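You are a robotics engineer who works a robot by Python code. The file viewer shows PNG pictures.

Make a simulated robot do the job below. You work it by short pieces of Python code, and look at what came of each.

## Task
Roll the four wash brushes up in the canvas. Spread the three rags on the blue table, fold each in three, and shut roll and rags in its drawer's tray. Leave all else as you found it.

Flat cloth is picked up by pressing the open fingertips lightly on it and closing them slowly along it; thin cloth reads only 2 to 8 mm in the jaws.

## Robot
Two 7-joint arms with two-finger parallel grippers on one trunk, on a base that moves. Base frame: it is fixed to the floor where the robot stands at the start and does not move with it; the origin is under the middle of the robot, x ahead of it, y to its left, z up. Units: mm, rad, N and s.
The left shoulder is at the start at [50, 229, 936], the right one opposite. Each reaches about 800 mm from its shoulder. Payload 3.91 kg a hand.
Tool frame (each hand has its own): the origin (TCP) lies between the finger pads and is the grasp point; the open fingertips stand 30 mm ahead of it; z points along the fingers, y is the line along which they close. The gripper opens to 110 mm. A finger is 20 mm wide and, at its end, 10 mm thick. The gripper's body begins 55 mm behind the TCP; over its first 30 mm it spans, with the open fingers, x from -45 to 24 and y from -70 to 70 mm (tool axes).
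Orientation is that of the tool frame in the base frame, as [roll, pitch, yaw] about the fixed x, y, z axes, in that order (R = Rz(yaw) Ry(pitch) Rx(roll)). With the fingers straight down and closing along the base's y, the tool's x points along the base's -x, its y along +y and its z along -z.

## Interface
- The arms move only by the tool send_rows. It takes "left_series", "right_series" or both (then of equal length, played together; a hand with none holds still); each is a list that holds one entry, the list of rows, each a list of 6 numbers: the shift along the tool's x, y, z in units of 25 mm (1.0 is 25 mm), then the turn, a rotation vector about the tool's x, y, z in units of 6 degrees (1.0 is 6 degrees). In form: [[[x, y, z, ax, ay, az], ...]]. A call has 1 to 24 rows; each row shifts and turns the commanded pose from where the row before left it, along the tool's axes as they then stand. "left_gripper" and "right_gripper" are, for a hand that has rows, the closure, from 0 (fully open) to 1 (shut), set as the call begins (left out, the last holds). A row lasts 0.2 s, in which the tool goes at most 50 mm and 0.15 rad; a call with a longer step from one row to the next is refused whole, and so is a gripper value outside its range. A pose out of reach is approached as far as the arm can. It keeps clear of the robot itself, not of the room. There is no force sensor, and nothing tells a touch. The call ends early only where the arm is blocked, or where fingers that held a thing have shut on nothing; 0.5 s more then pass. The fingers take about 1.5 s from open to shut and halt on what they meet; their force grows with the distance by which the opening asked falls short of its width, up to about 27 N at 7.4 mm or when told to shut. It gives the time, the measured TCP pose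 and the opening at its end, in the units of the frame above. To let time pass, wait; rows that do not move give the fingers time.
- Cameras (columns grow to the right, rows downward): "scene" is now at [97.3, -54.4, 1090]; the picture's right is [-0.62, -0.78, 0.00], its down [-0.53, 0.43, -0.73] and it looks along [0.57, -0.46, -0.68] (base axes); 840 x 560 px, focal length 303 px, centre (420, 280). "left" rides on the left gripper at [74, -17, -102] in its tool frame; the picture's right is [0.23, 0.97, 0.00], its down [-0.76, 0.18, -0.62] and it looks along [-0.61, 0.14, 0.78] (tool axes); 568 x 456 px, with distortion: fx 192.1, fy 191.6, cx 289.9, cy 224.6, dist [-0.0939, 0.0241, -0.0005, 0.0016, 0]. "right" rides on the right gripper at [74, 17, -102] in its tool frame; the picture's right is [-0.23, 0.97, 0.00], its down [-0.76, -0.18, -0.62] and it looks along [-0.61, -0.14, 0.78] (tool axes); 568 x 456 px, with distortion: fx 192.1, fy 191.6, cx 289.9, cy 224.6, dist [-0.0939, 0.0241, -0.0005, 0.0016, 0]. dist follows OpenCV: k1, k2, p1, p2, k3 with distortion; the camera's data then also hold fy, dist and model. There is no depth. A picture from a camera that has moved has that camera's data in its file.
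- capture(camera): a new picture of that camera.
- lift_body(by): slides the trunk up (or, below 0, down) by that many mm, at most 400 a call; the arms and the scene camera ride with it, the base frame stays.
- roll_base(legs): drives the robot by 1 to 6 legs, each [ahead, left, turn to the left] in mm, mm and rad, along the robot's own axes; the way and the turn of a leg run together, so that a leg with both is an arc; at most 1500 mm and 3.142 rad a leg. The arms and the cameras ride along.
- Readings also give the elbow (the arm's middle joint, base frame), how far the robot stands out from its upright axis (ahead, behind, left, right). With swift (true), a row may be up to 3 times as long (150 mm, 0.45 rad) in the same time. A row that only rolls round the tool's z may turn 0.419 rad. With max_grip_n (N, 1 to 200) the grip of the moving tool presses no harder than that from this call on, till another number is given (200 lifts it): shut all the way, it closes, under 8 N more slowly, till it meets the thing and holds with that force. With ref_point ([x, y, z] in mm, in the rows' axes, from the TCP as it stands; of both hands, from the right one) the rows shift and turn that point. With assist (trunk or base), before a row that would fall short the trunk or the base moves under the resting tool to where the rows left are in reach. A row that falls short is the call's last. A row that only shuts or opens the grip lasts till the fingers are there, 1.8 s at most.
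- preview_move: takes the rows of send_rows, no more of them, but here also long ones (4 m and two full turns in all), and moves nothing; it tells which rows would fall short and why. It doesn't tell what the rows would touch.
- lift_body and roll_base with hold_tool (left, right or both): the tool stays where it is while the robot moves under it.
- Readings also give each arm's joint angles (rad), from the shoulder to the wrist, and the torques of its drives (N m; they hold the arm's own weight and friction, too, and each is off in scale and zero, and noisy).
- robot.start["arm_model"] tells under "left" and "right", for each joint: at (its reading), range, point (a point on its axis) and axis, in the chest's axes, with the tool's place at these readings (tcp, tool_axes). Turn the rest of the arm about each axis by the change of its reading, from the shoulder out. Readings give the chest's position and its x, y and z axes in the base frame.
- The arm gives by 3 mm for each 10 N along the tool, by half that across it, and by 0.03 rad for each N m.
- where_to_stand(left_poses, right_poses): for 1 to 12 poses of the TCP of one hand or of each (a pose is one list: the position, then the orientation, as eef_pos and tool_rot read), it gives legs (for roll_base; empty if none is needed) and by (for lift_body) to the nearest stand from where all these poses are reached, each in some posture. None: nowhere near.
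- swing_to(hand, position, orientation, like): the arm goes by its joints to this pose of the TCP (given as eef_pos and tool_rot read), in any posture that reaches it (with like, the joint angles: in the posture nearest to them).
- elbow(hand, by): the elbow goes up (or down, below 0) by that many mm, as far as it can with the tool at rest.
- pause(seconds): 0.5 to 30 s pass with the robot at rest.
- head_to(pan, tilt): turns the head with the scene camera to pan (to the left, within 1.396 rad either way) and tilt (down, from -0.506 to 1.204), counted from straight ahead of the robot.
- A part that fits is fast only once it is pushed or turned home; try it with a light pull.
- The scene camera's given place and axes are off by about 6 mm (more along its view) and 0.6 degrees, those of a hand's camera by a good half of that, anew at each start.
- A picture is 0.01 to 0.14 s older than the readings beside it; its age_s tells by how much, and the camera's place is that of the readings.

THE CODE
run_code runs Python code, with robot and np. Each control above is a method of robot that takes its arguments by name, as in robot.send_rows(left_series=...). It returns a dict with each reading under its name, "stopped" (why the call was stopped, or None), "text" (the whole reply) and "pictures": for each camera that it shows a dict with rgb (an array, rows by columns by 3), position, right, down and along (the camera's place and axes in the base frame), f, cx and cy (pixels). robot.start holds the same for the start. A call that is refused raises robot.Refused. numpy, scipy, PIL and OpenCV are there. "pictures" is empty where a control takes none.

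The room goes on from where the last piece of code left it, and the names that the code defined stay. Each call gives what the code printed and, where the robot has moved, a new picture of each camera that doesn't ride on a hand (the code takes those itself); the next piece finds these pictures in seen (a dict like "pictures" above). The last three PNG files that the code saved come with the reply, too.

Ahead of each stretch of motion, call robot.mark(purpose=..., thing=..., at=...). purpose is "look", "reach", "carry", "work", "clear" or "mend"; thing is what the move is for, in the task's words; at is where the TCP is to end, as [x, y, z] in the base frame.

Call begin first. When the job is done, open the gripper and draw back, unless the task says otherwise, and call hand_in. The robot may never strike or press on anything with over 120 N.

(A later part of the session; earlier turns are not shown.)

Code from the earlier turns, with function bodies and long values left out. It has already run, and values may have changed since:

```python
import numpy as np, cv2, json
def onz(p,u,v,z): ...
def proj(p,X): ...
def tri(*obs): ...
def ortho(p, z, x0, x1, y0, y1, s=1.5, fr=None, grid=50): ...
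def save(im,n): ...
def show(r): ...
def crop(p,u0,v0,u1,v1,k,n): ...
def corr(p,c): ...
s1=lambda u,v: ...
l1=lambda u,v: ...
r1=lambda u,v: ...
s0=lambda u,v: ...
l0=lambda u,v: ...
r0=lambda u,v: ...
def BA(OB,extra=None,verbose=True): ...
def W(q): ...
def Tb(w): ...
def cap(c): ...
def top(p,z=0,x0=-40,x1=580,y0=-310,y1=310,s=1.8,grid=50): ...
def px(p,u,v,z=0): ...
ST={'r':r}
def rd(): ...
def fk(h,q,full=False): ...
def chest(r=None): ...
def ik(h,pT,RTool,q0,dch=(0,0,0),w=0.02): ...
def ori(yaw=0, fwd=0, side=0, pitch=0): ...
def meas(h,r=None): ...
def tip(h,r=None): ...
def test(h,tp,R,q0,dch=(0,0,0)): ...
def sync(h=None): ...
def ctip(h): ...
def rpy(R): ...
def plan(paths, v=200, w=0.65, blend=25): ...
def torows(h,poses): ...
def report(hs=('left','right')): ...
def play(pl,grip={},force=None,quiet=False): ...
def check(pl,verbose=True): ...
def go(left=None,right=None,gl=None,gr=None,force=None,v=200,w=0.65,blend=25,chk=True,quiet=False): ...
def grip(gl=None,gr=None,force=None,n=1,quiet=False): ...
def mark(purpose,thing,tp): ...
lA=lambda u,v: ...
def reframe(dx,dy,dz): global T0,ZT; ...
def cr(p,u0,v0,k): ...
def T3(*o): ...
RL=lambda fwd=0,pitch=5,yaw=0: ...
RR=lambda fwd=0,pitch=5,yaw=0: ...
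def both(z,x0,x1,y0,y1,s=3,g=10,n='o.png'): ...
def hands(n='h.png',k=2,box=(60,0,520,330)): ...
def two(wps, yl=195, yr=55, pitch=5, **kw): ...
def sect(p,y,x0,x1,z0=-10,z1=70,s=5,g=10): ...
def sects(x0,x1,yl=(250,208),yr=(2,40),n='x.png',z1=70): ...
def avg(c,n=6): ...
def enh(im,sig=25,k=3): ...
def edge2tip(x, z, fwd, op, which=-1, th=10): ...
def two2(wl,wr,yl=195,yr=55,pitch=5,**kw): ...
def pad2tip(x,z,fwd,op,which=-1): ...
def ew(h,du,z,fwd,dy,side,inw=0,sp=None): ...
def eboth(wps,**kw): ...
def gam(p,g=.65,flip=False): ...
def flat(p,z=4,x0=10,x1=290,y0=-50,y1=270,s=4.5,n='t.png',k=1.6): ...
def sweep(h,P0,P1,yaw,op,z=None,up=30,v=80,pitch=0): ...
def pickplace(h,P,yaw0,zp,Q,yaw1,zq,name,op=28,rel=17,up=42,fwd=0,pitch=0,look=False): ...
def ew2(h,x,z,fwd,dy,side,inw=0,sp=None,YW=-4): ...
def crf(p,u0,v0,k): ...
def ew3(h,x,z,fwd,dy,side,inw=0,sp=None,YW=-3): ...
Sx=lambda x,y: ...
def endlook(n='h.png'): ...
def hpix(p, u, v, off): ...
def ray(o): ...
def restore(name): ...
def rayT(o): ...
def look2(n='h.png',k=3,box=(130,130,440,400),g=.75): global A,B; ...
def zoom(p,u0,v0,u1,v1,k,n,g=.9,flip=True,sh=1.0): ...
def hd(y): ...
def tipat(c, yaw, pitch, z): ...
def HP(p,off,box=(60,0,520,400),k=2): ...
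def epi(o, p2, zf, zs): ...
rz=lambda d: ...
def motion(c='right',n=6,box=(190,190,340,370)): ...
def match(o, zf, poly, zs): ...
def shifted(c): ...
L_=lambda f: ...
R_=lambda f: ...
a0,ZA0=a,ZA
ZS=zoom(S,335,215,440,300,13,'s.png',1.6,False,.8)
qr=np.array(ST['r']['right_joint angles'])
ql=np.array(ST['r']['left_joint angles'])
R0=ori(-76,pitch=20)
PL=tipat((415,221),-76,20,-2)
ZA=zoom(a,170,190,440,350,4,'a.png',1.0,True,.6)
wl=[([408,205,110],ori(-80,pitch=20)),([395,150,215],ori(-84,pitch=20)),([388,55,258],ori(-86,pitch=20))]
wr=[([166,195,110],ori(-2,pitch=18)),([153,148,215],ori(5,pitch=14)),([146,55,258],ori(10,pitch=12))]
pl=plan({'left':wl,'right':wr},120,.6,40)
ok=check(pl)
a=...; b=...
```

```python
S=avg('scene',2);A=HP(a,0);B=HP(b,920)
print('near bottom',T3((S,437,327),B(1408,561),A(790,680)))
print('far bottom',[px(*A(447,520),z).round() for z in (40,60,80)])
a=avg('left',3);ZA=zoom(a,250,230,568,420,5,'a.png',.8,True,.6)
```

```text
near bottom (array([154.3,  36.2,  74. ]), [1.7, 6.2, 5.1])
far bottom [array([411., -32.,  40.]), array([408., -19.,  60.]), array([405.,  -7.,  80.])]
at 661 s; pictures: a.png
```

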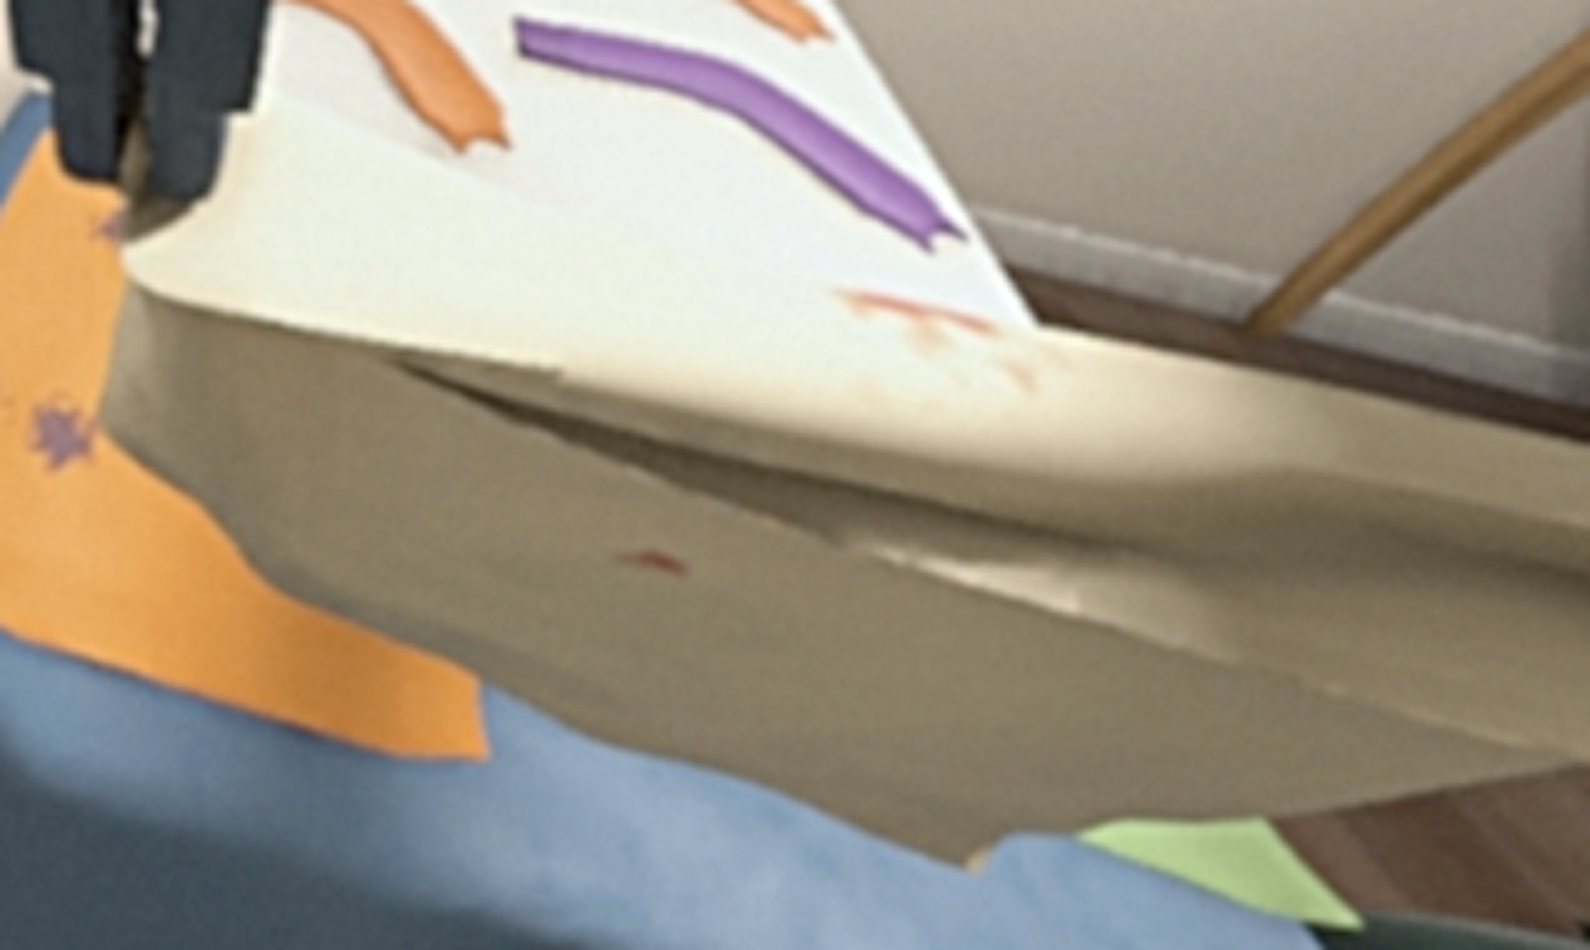

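```python
def ony(o,y):
    P0,d=rayT(o);return (P0+d*(y-P0[1])/d[1]).round()
for uv in [(135,290),(100,420),(200,500),(280,595),(480,680),(600,745),(780,790),(975,870),(1030,835),(1250,820),(1590,765)]: print(uv,ony(ZA(*uv),37),ony(ZA(*uv),20))
S=avg('scene',4);ZS=zoom(S,390,215,470,345,9,'s.png',1.0,False,.6)
b=avg('right',4);ZB=zoom(b,235,220,335,350,9,'b.png',1.0,True,.6)
```

```text
(135, 290) [392.  37. 200.] [396.  20. 180.]
(100, 420) [397.  37. 150.] [401.  20. 125.]
(200, 500) [369.  37. 130.] [370.  20. 102.]
(280, 595) [343.  37.  97.] [340.  20.  65.]
(480, 680) [286.  37.  85.] [276.  20.  52.]
(600, 745) [249.  37.  70.] [234.  20.  35.]
(780, 790) [204.  37.  76.] [184.  20.  41.]
(975, 870) [153.  37.  69.] [128.  20.  33.]
(1030, 835) [155.  37.  94.] [129.  20.  62.]
(1250, 820) [135.  37. 131.] [107.  20. 103.]
(1590, 765) [125.  37. 185.] [ 96.  20. 163.]
at 661 s; pictures: s.png, b.png
```

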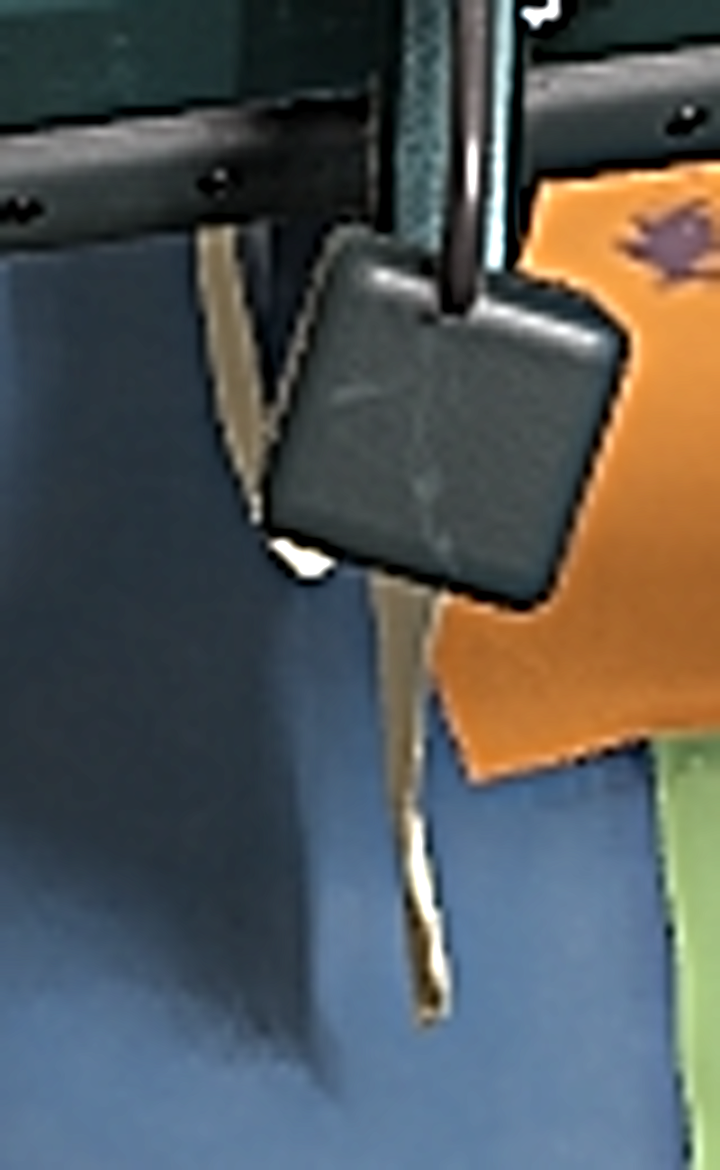

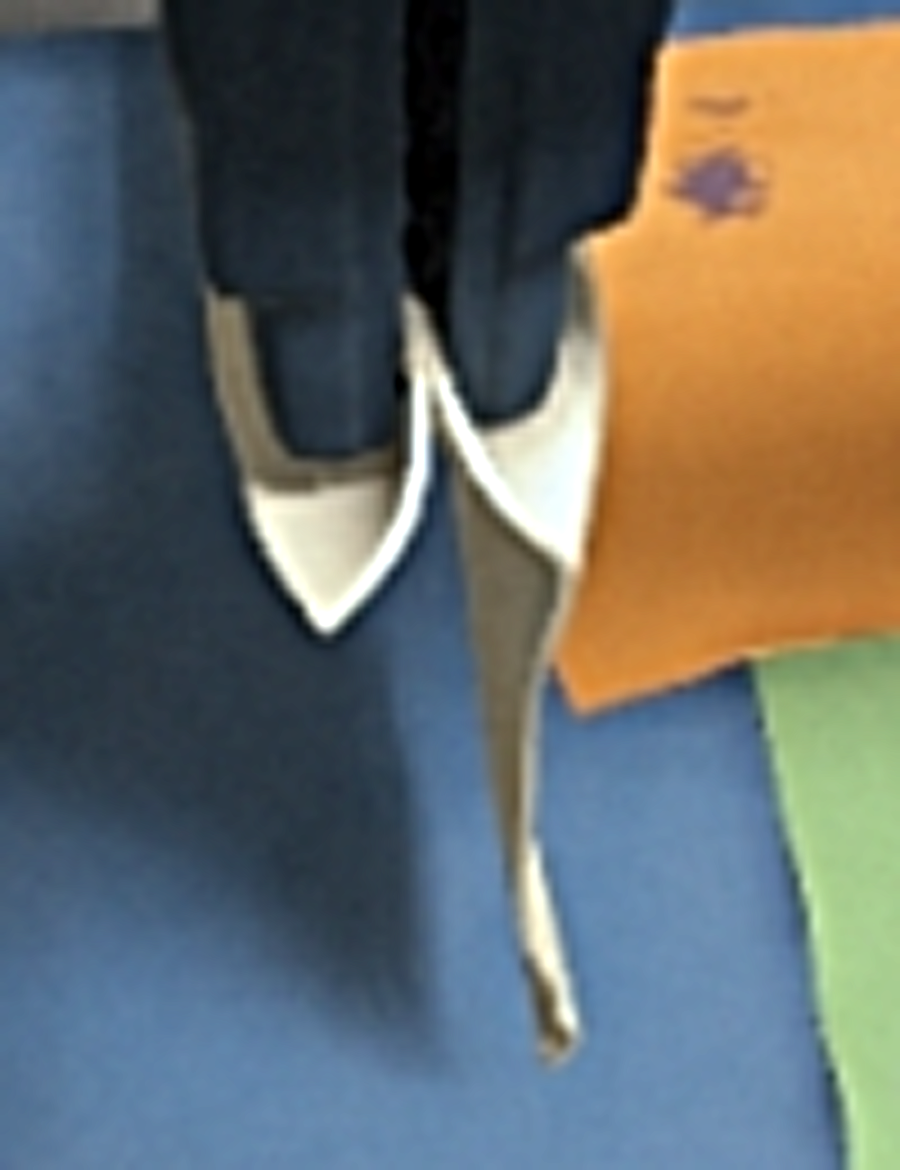

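```python
mark('work','cream rag',[385,226,36])
pts=[(57,203),(88,168),(160,98),(226,36)]
wl=[([386,y,z-8*(i<3)],ori(-86,pitch=p)) for i,((y,z),p) in enumerate(zip(pts,(20,20,20,20)))]
wr=[([143,y,z],ori(yw,pitch=p)) for (y,z),yw,p in zip(pts,(8,5,0,-4),(12,14,16,18))]
go(left=wl,right=wr,v=110,blend=25)
S=avg('scene',4);save(top(gam(S,1.4),4,80,460,-40,300,3,20),'t.png')
a,b=look2(box=(130,130,500,400),k=2)
```

```text
left tip [386.8 226.8  37. ] dev [0.8 0.8 1. ] ang 0.3 open 3.7 q [ 1.33  0.4  -1.69  0.81  1.9  -1.11 -1.2 ]
  right tip [143.1 226.   35.8] dev [ 0.1 -0.  -0.2] ang 0.2 open 2.6 q [ 1.21 -0.25 -1.78  1.42  0.93 -1.49  1.83]
at 664 s; pictures: scene, t.png, h.png
```

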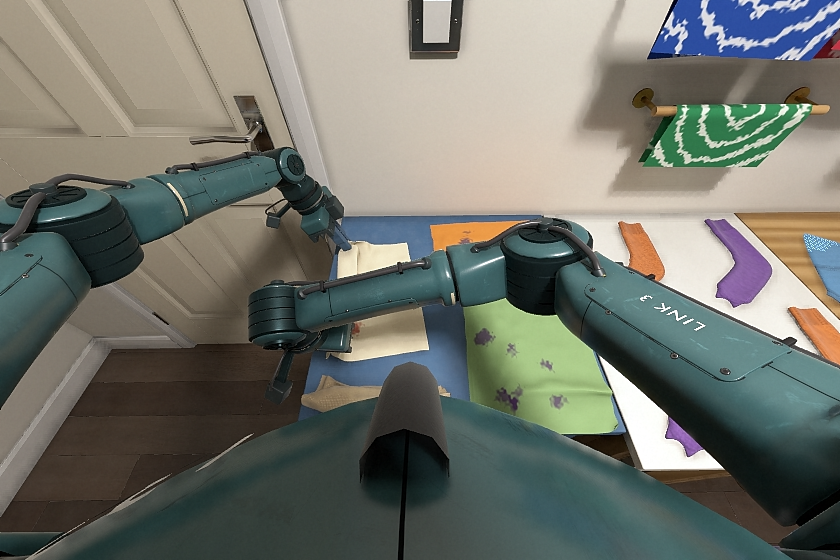

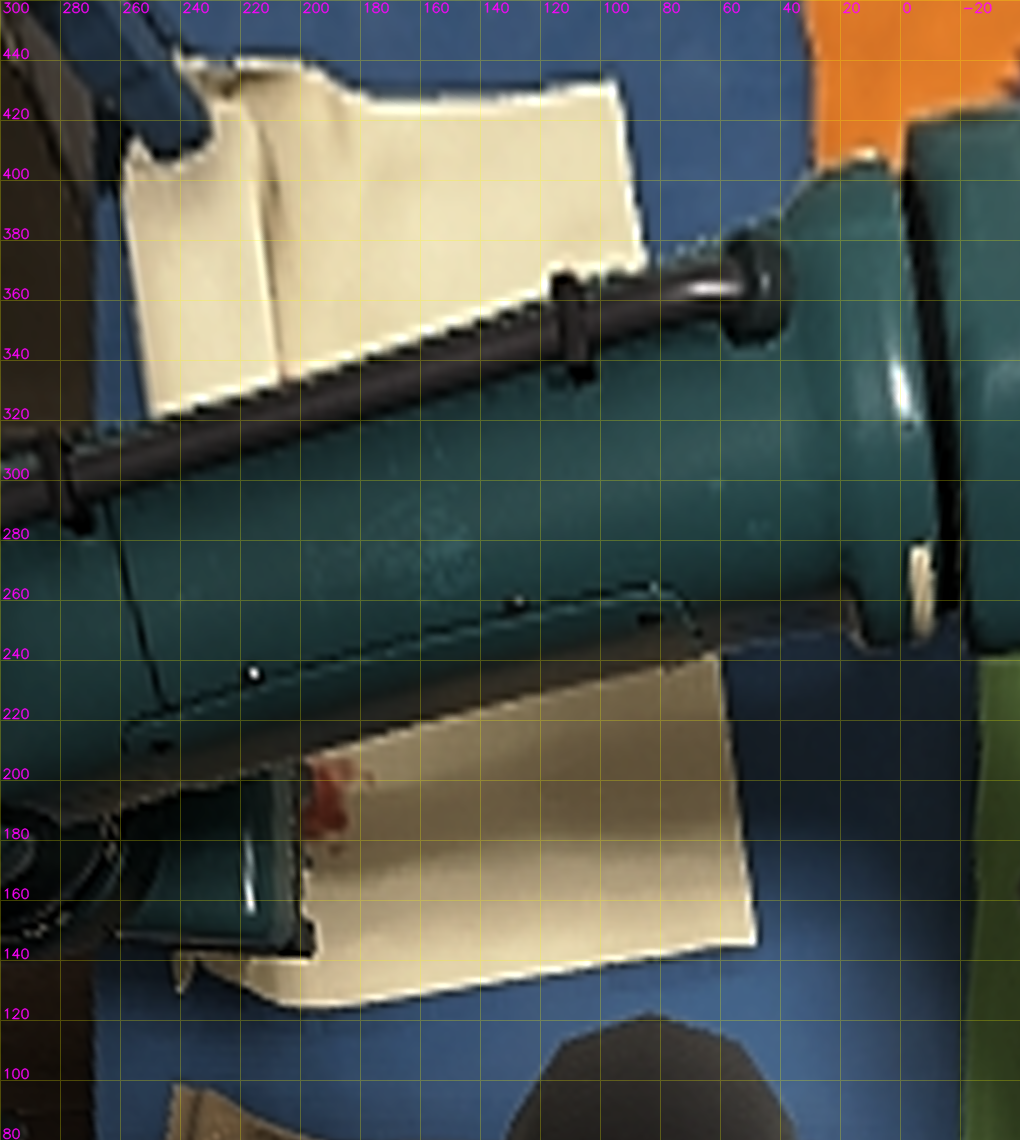

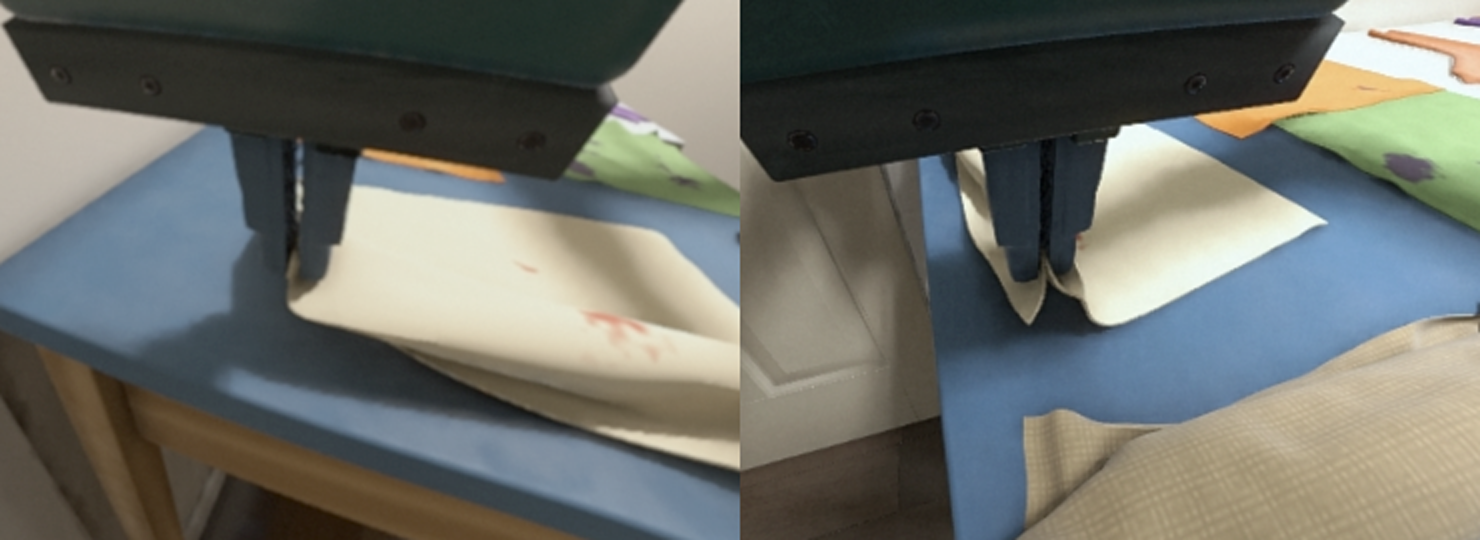

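```python
mark('work','cream rag',[386,196,12])
R0=ori(-86,pitch=20);R1=ori(-2,pitch=18)
go(left=[([386,218,24],R0),([386,198,14],R0)],right=[([143,222,20],R1),([143,212,7],R1)],v=50,blend=5)
a,b=look2('h0.png',box=(130,130,500,400),k=2)
grip(36,32,quiet=True)
mark('clear','cream rag',[370,250,70])
go(left=[([386,200,35],R0),([360,270,75],ori(-75,pitch=22))],right=[([143,212,30],R1),([130,20,85],ori(25,pitch=18))],blend=12)
S=avg('scene',4);save(top(gam(S,1.4),4,80,480,-40,300,3,20),'t.png')
a,b=look2(box=(130,130,500,400),k=2)
```

```text
left tip [387.  198.7  15.2] dev [1.  0.7 1.2] ang 0.4 open 3.7 q [ 1.28  0.31 -1.68  0.72  1.88 -1.09 -1.2 ]
  right tip [143.5 212.5   7.9] dev [0.5 0.5 0.9] ang 0.2 open 2.6 q [ 1.17 -0.21 -1.83  1.43  0.88 -1.43  1.81]
  left tip [360.3 271.4  75.6] dev [0.3 1.4 0.6] ang 0.5 open 35.5 q [ 1.42  0.68 -1.74  1.19  1.87 -1.02 -0.91]
  right tip [130.2  20.3  85.7] dev [0.2 0.3 0.7] ang 0.2 open 32.6 q [ 1.45  0.53 -1.88  2.23  0.93 -1.28  1.4 ]
at 672 s; pictures: scene, h0.png, t.png, h.png
```

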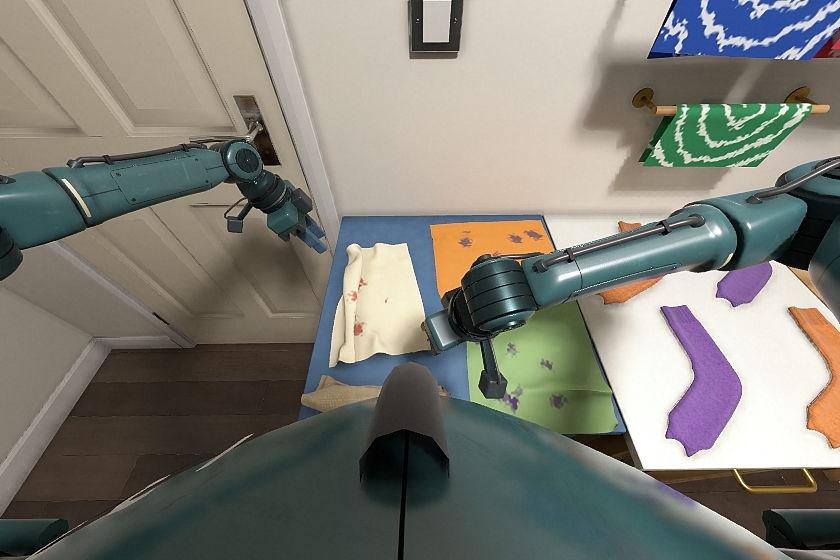

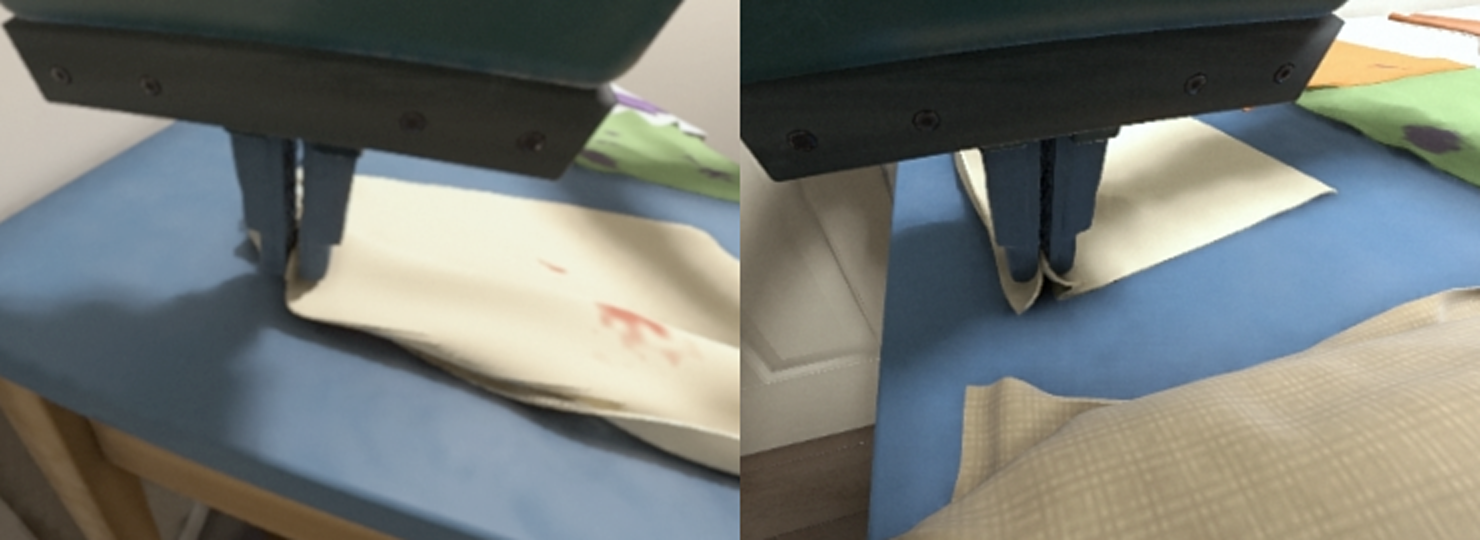

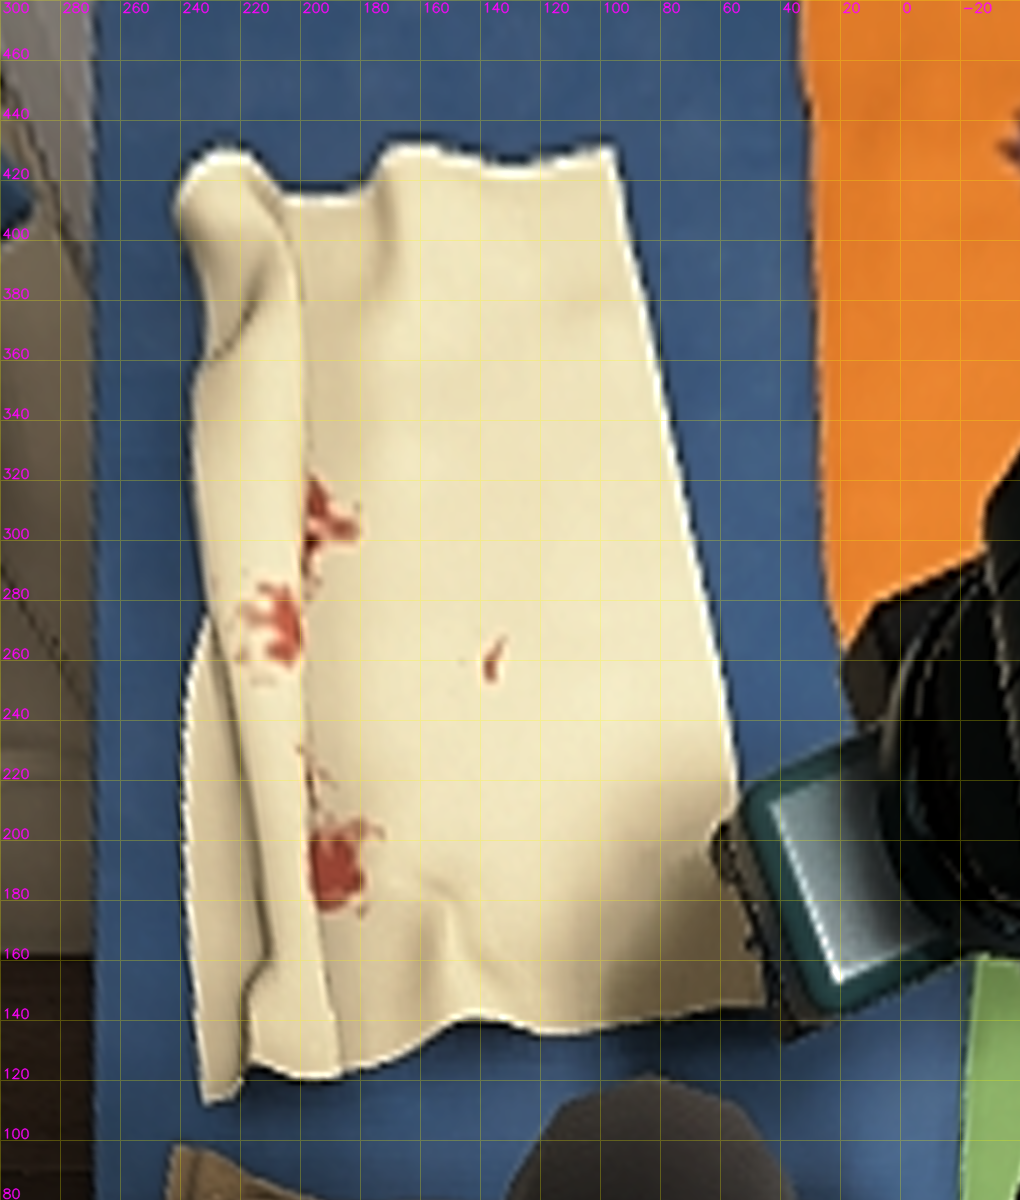

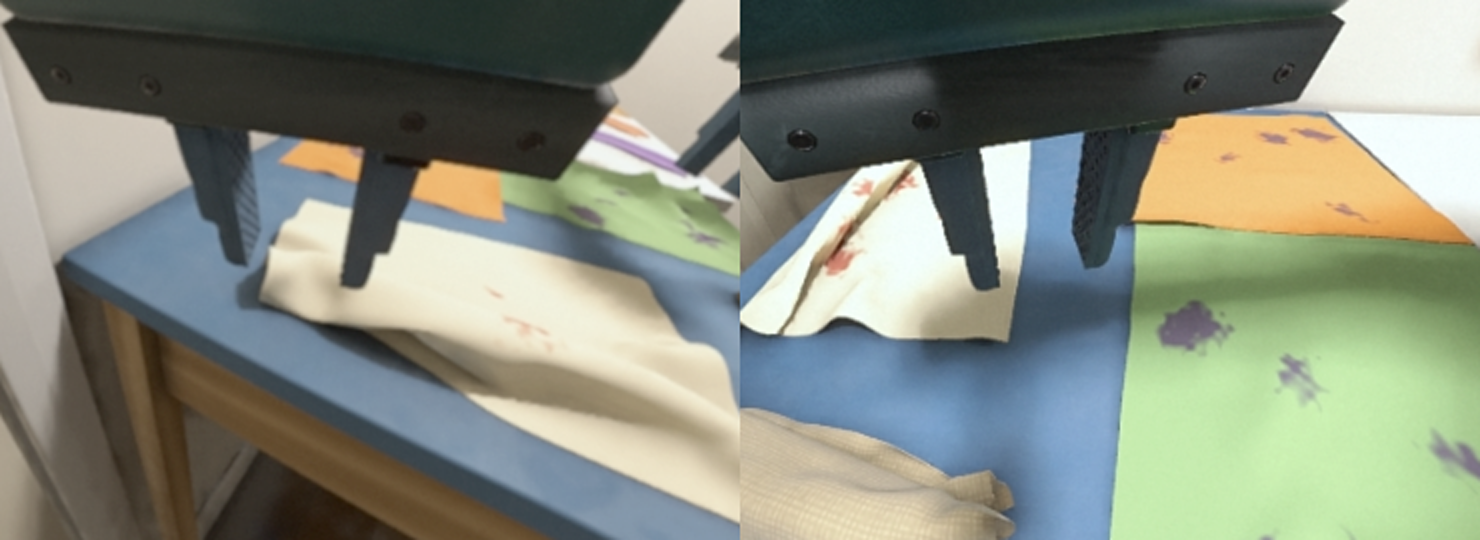

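```python
R0=ori(-90,pitch=25);PL=tipat((222,233),-90,25,-2)
PR=tipat((345,100),98,20,2.0)
mark('work','cream rag',PL+[0,28,0])
go(left=[(PL+[0,6,35],R0),(PL,R0,60)],right=[(PR+[0,-4,35],ori(98,pitch=20)),(PR,ori(98,pitch=20),60)],gl=0,gr=90,blend=12)
go(left=[(PL+[2,28,0],R0)],right=[(tipat((347,48),90,20,2.0),ori(90,pitch=20))],v=45)
S=avg('scene',4);save(top(gam(S,1.4),4,80,480,-40,300,3,20),'t.png')
a,b=look2(box=(60,130,500,400),k=2)
```

```text
left tip [222.9 223.5   4.6] dev [ 0.9 -0.5  2.3] ang 0.5 open 0.0 q [ 1.28  0.84 -1.83  1.66  1.68 -0.8  -0.87]
  right tip [343.2 109.7   5.9] dev [-0.5  0.4  0.5] ang 0.2 open 89.5 q [ 1.25 -0.04 -1.66  0.6   1.78 -1.1  -1.18]
  left tip [224.6 251.1   4.5] dev [ 0.6 -0.8  2.2] ang 0.5 open 0.0 q [ 1.29  0.89 -1.84  1.64  1.74 -0.8  -0.97]
  right tip [346.2  57.6   6.1] dev [-0.8  0.2  0.7] ang 0.1 open 89.5 q [ 1.28  0.16 -1.72  0.85  1.78 -1.02 -0.99]
at 677 s; pictures: scene, t.png, h.png
```

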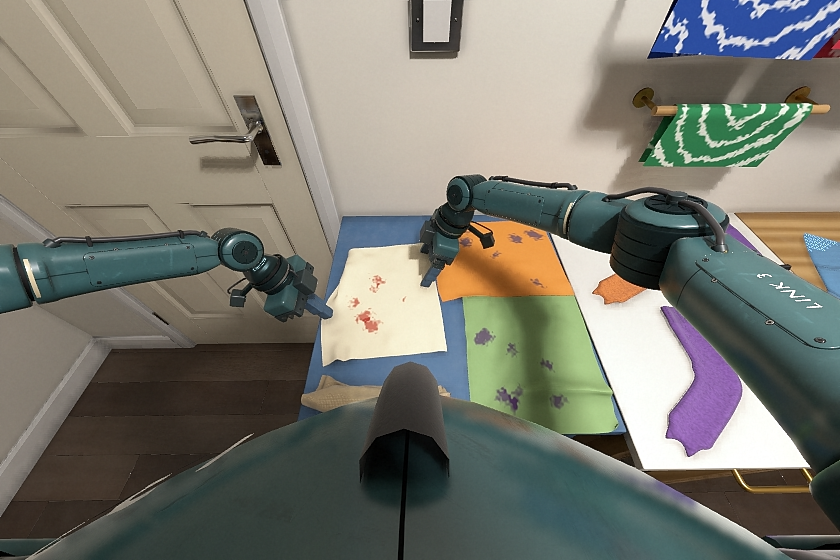

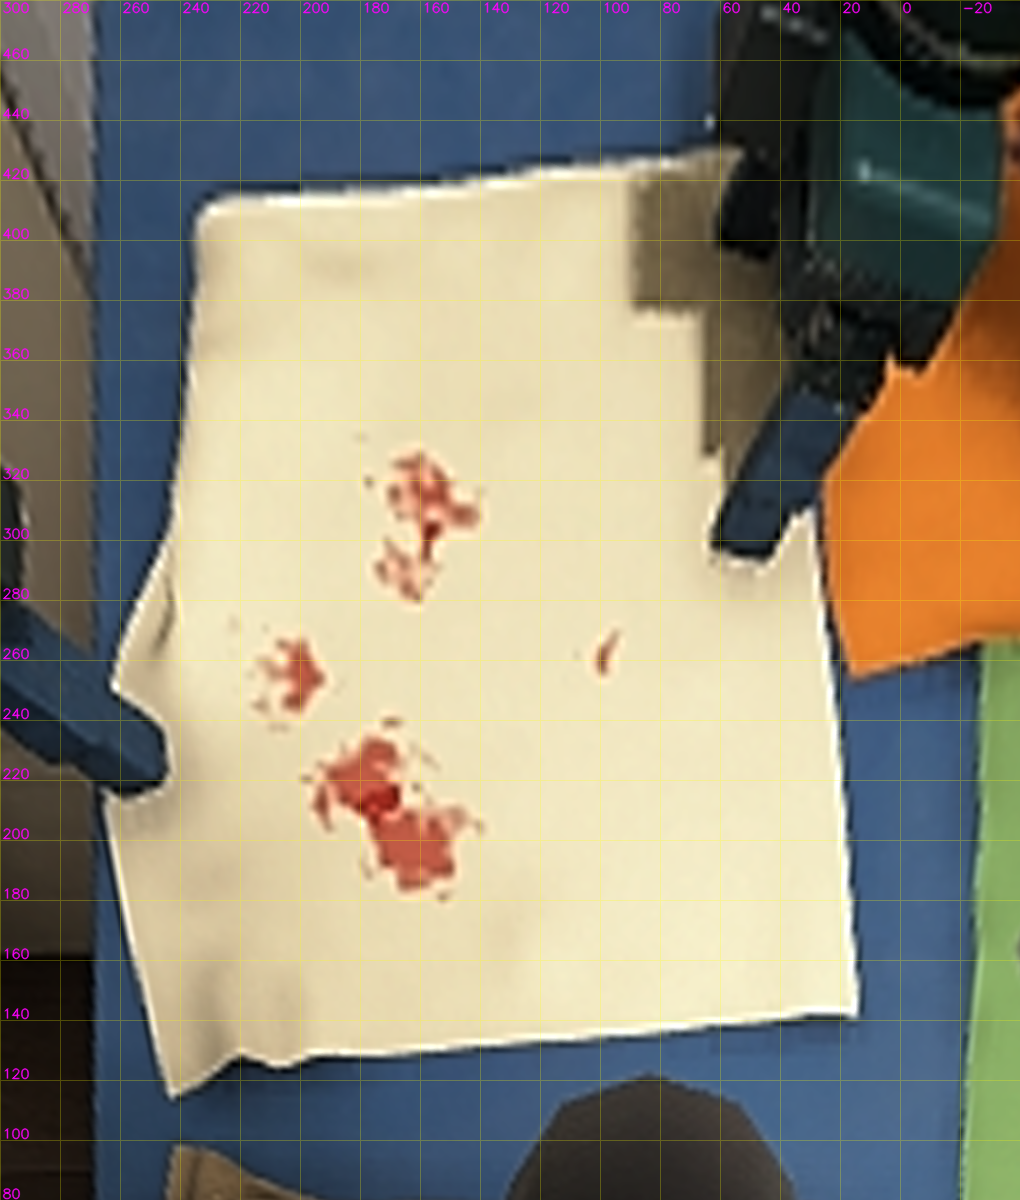

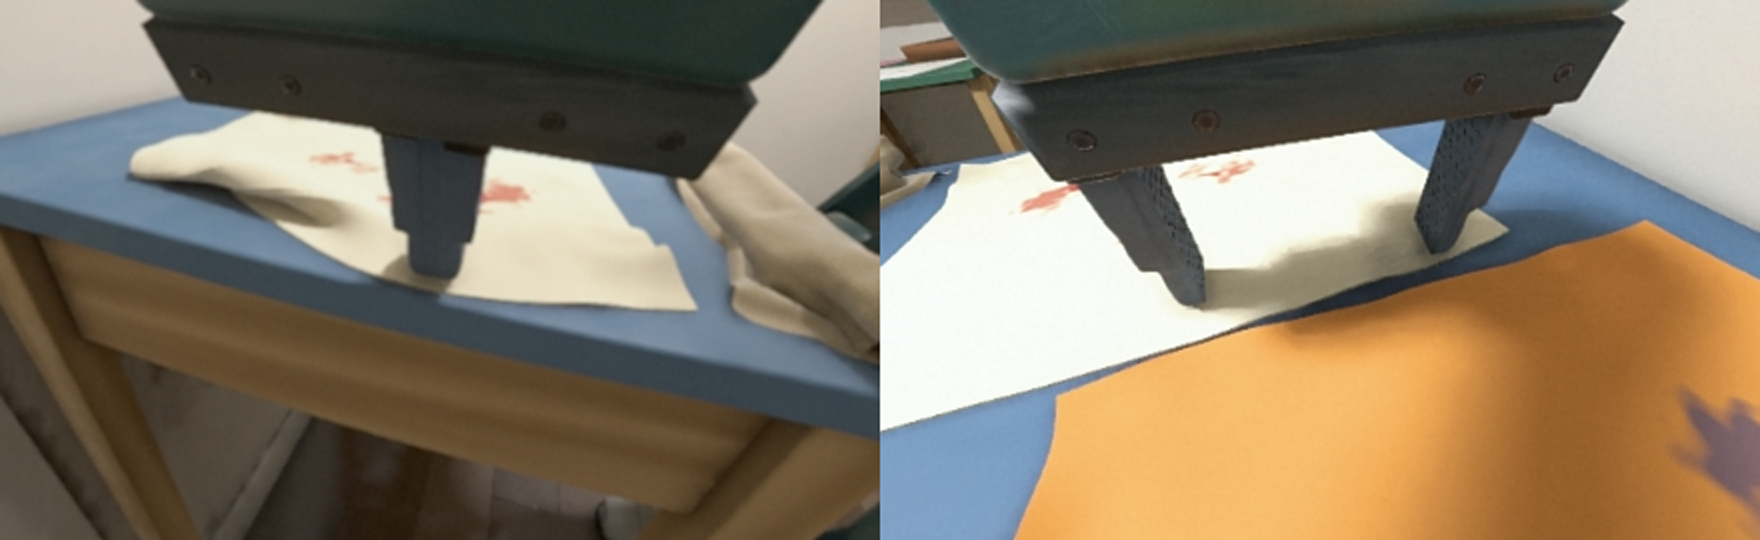

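```python
R0=ori(-86,pitch=22);PL2=tipat((382,182),-86,22,-1.2)
mark('work','cream rag',PL2+[0,-46,0])
c=ctip('left')
go(left=[(c+[0,0,30],None),(PL2+[-10,5,38],R0),(PL2,R0,60)],gl=30,blend=14)
go(left=[(PL2+[0,-46,0],R0)],v=50)
S=avg('scene',4);save(top(gam(S,1.4),4,80,480,-40,300,3,20),'t.png')
a=avg('left',2);ZA=zoom(a,150,190,470,400,4,'a.png',1.0,True,.6)
```

```text
left tip [383.9 173.9   3.6] dev [1.2 1.2 1.1] ang 0.4 open 30.0 q [ 1.26  0.28 -1.68  0.71  1.91 -1.04 -1.2 ]
  left tip [383.7 127.2   4.3] dev [1.  0.5 1.8] ang 0.4 open 30.0 q [ 1.25  0.17 -1.67  0.65  1.87 -1.04 -1.14]
at 681 s; pictures: scene, t.png, a.png
```

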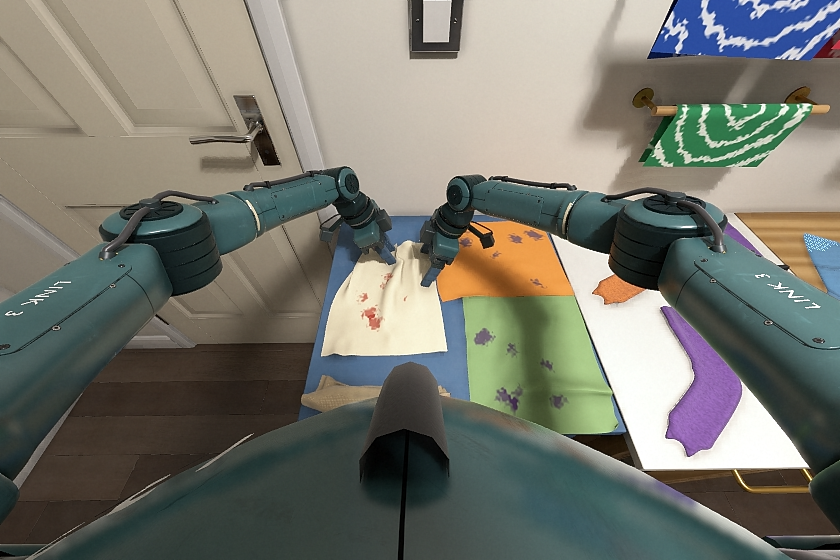

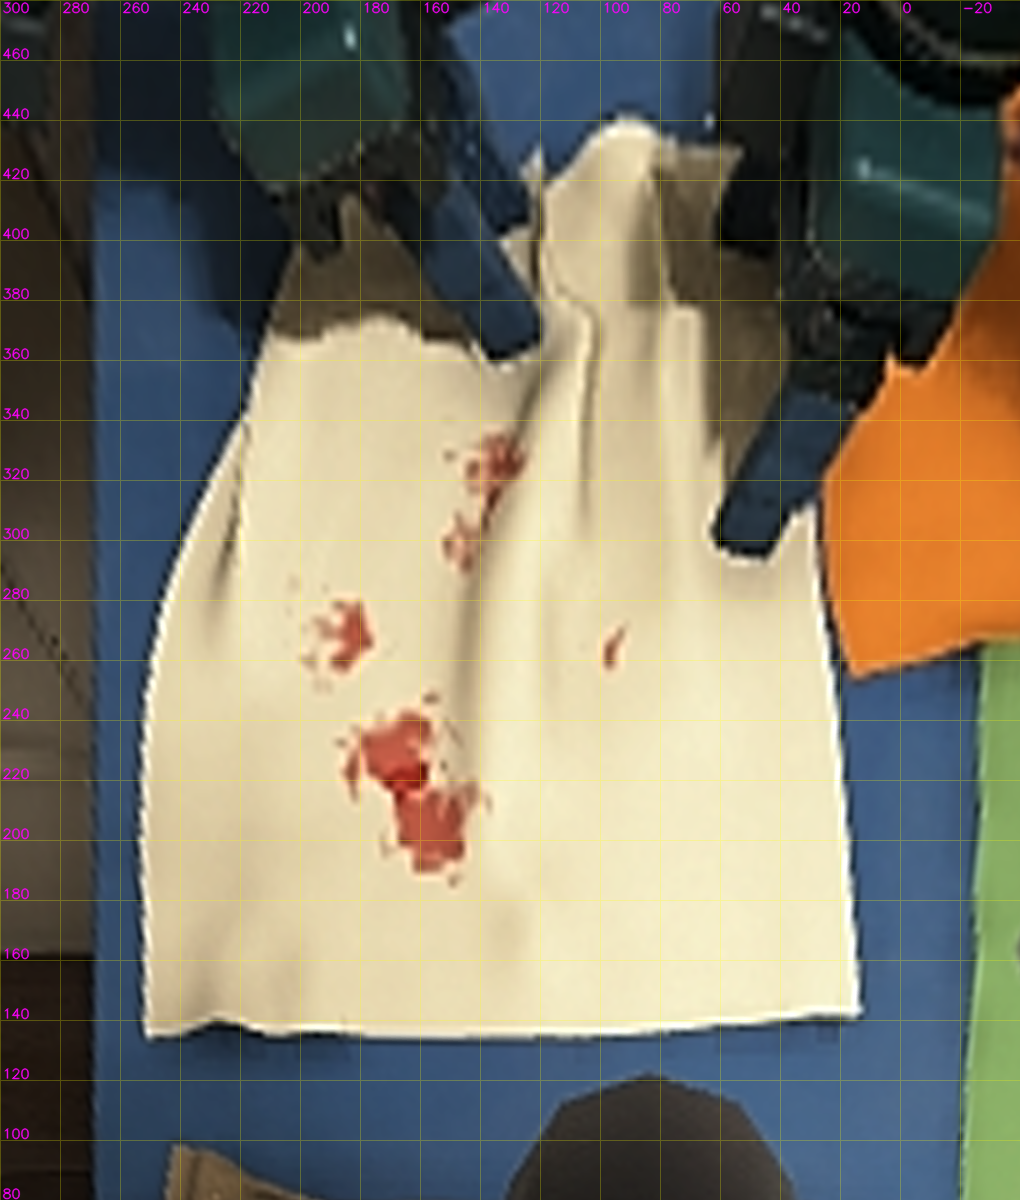

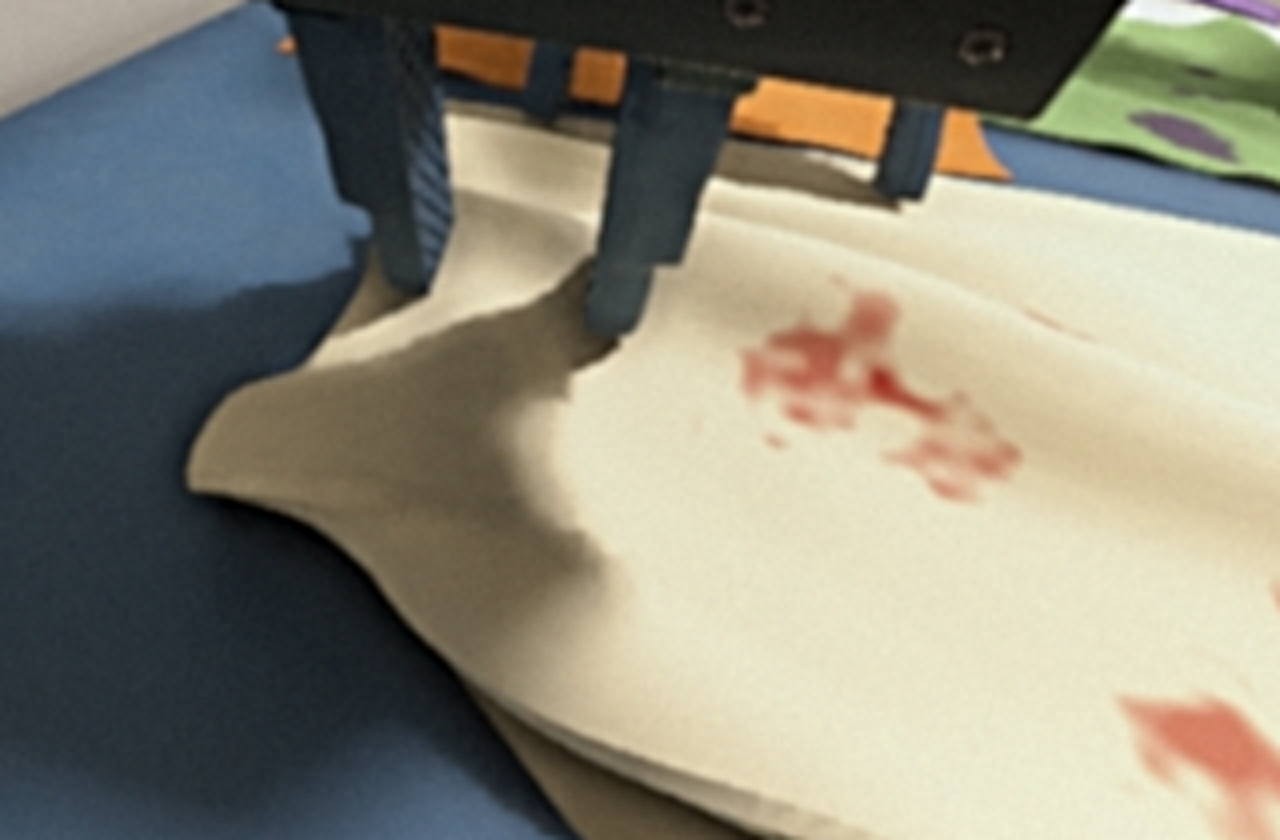

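```python
c=ctip('left')
go(left=[(c+[0,0,-1.5],R0)],gl=0,force=20,quiet=True)
grip(gl=0,force=20)
mark('mend','cream rag',[380,140,78])
go(left=[([380,140,78],ori(-84,pitch=14))],v=90)
S=avg('scene',4);ZS=zoom(S,300,200,460,330,8,'s.png',1.3,False,.5)
a=avg('left',2);ZA=zoom(a,150,190,470,456,4,'a.png',1.0,True,.6)
```

```text
left tip [384.  127.5   3.6] dev [1.4 0.7 2.6] ang 0.5 open 0.0 q [ 1.25  0.17 -1.67  0.65  1.87 -1.03 -1.14]
  left tip [381.5 141.5  79.1] dev [1.5 1.5 1.1] ang 0.6 open 0.0 q [ 1.45  0.25 -1.78  0.89  1.83 -1.15 -0.87]
at 684 s; pictures: scene, s.png, a.png
```

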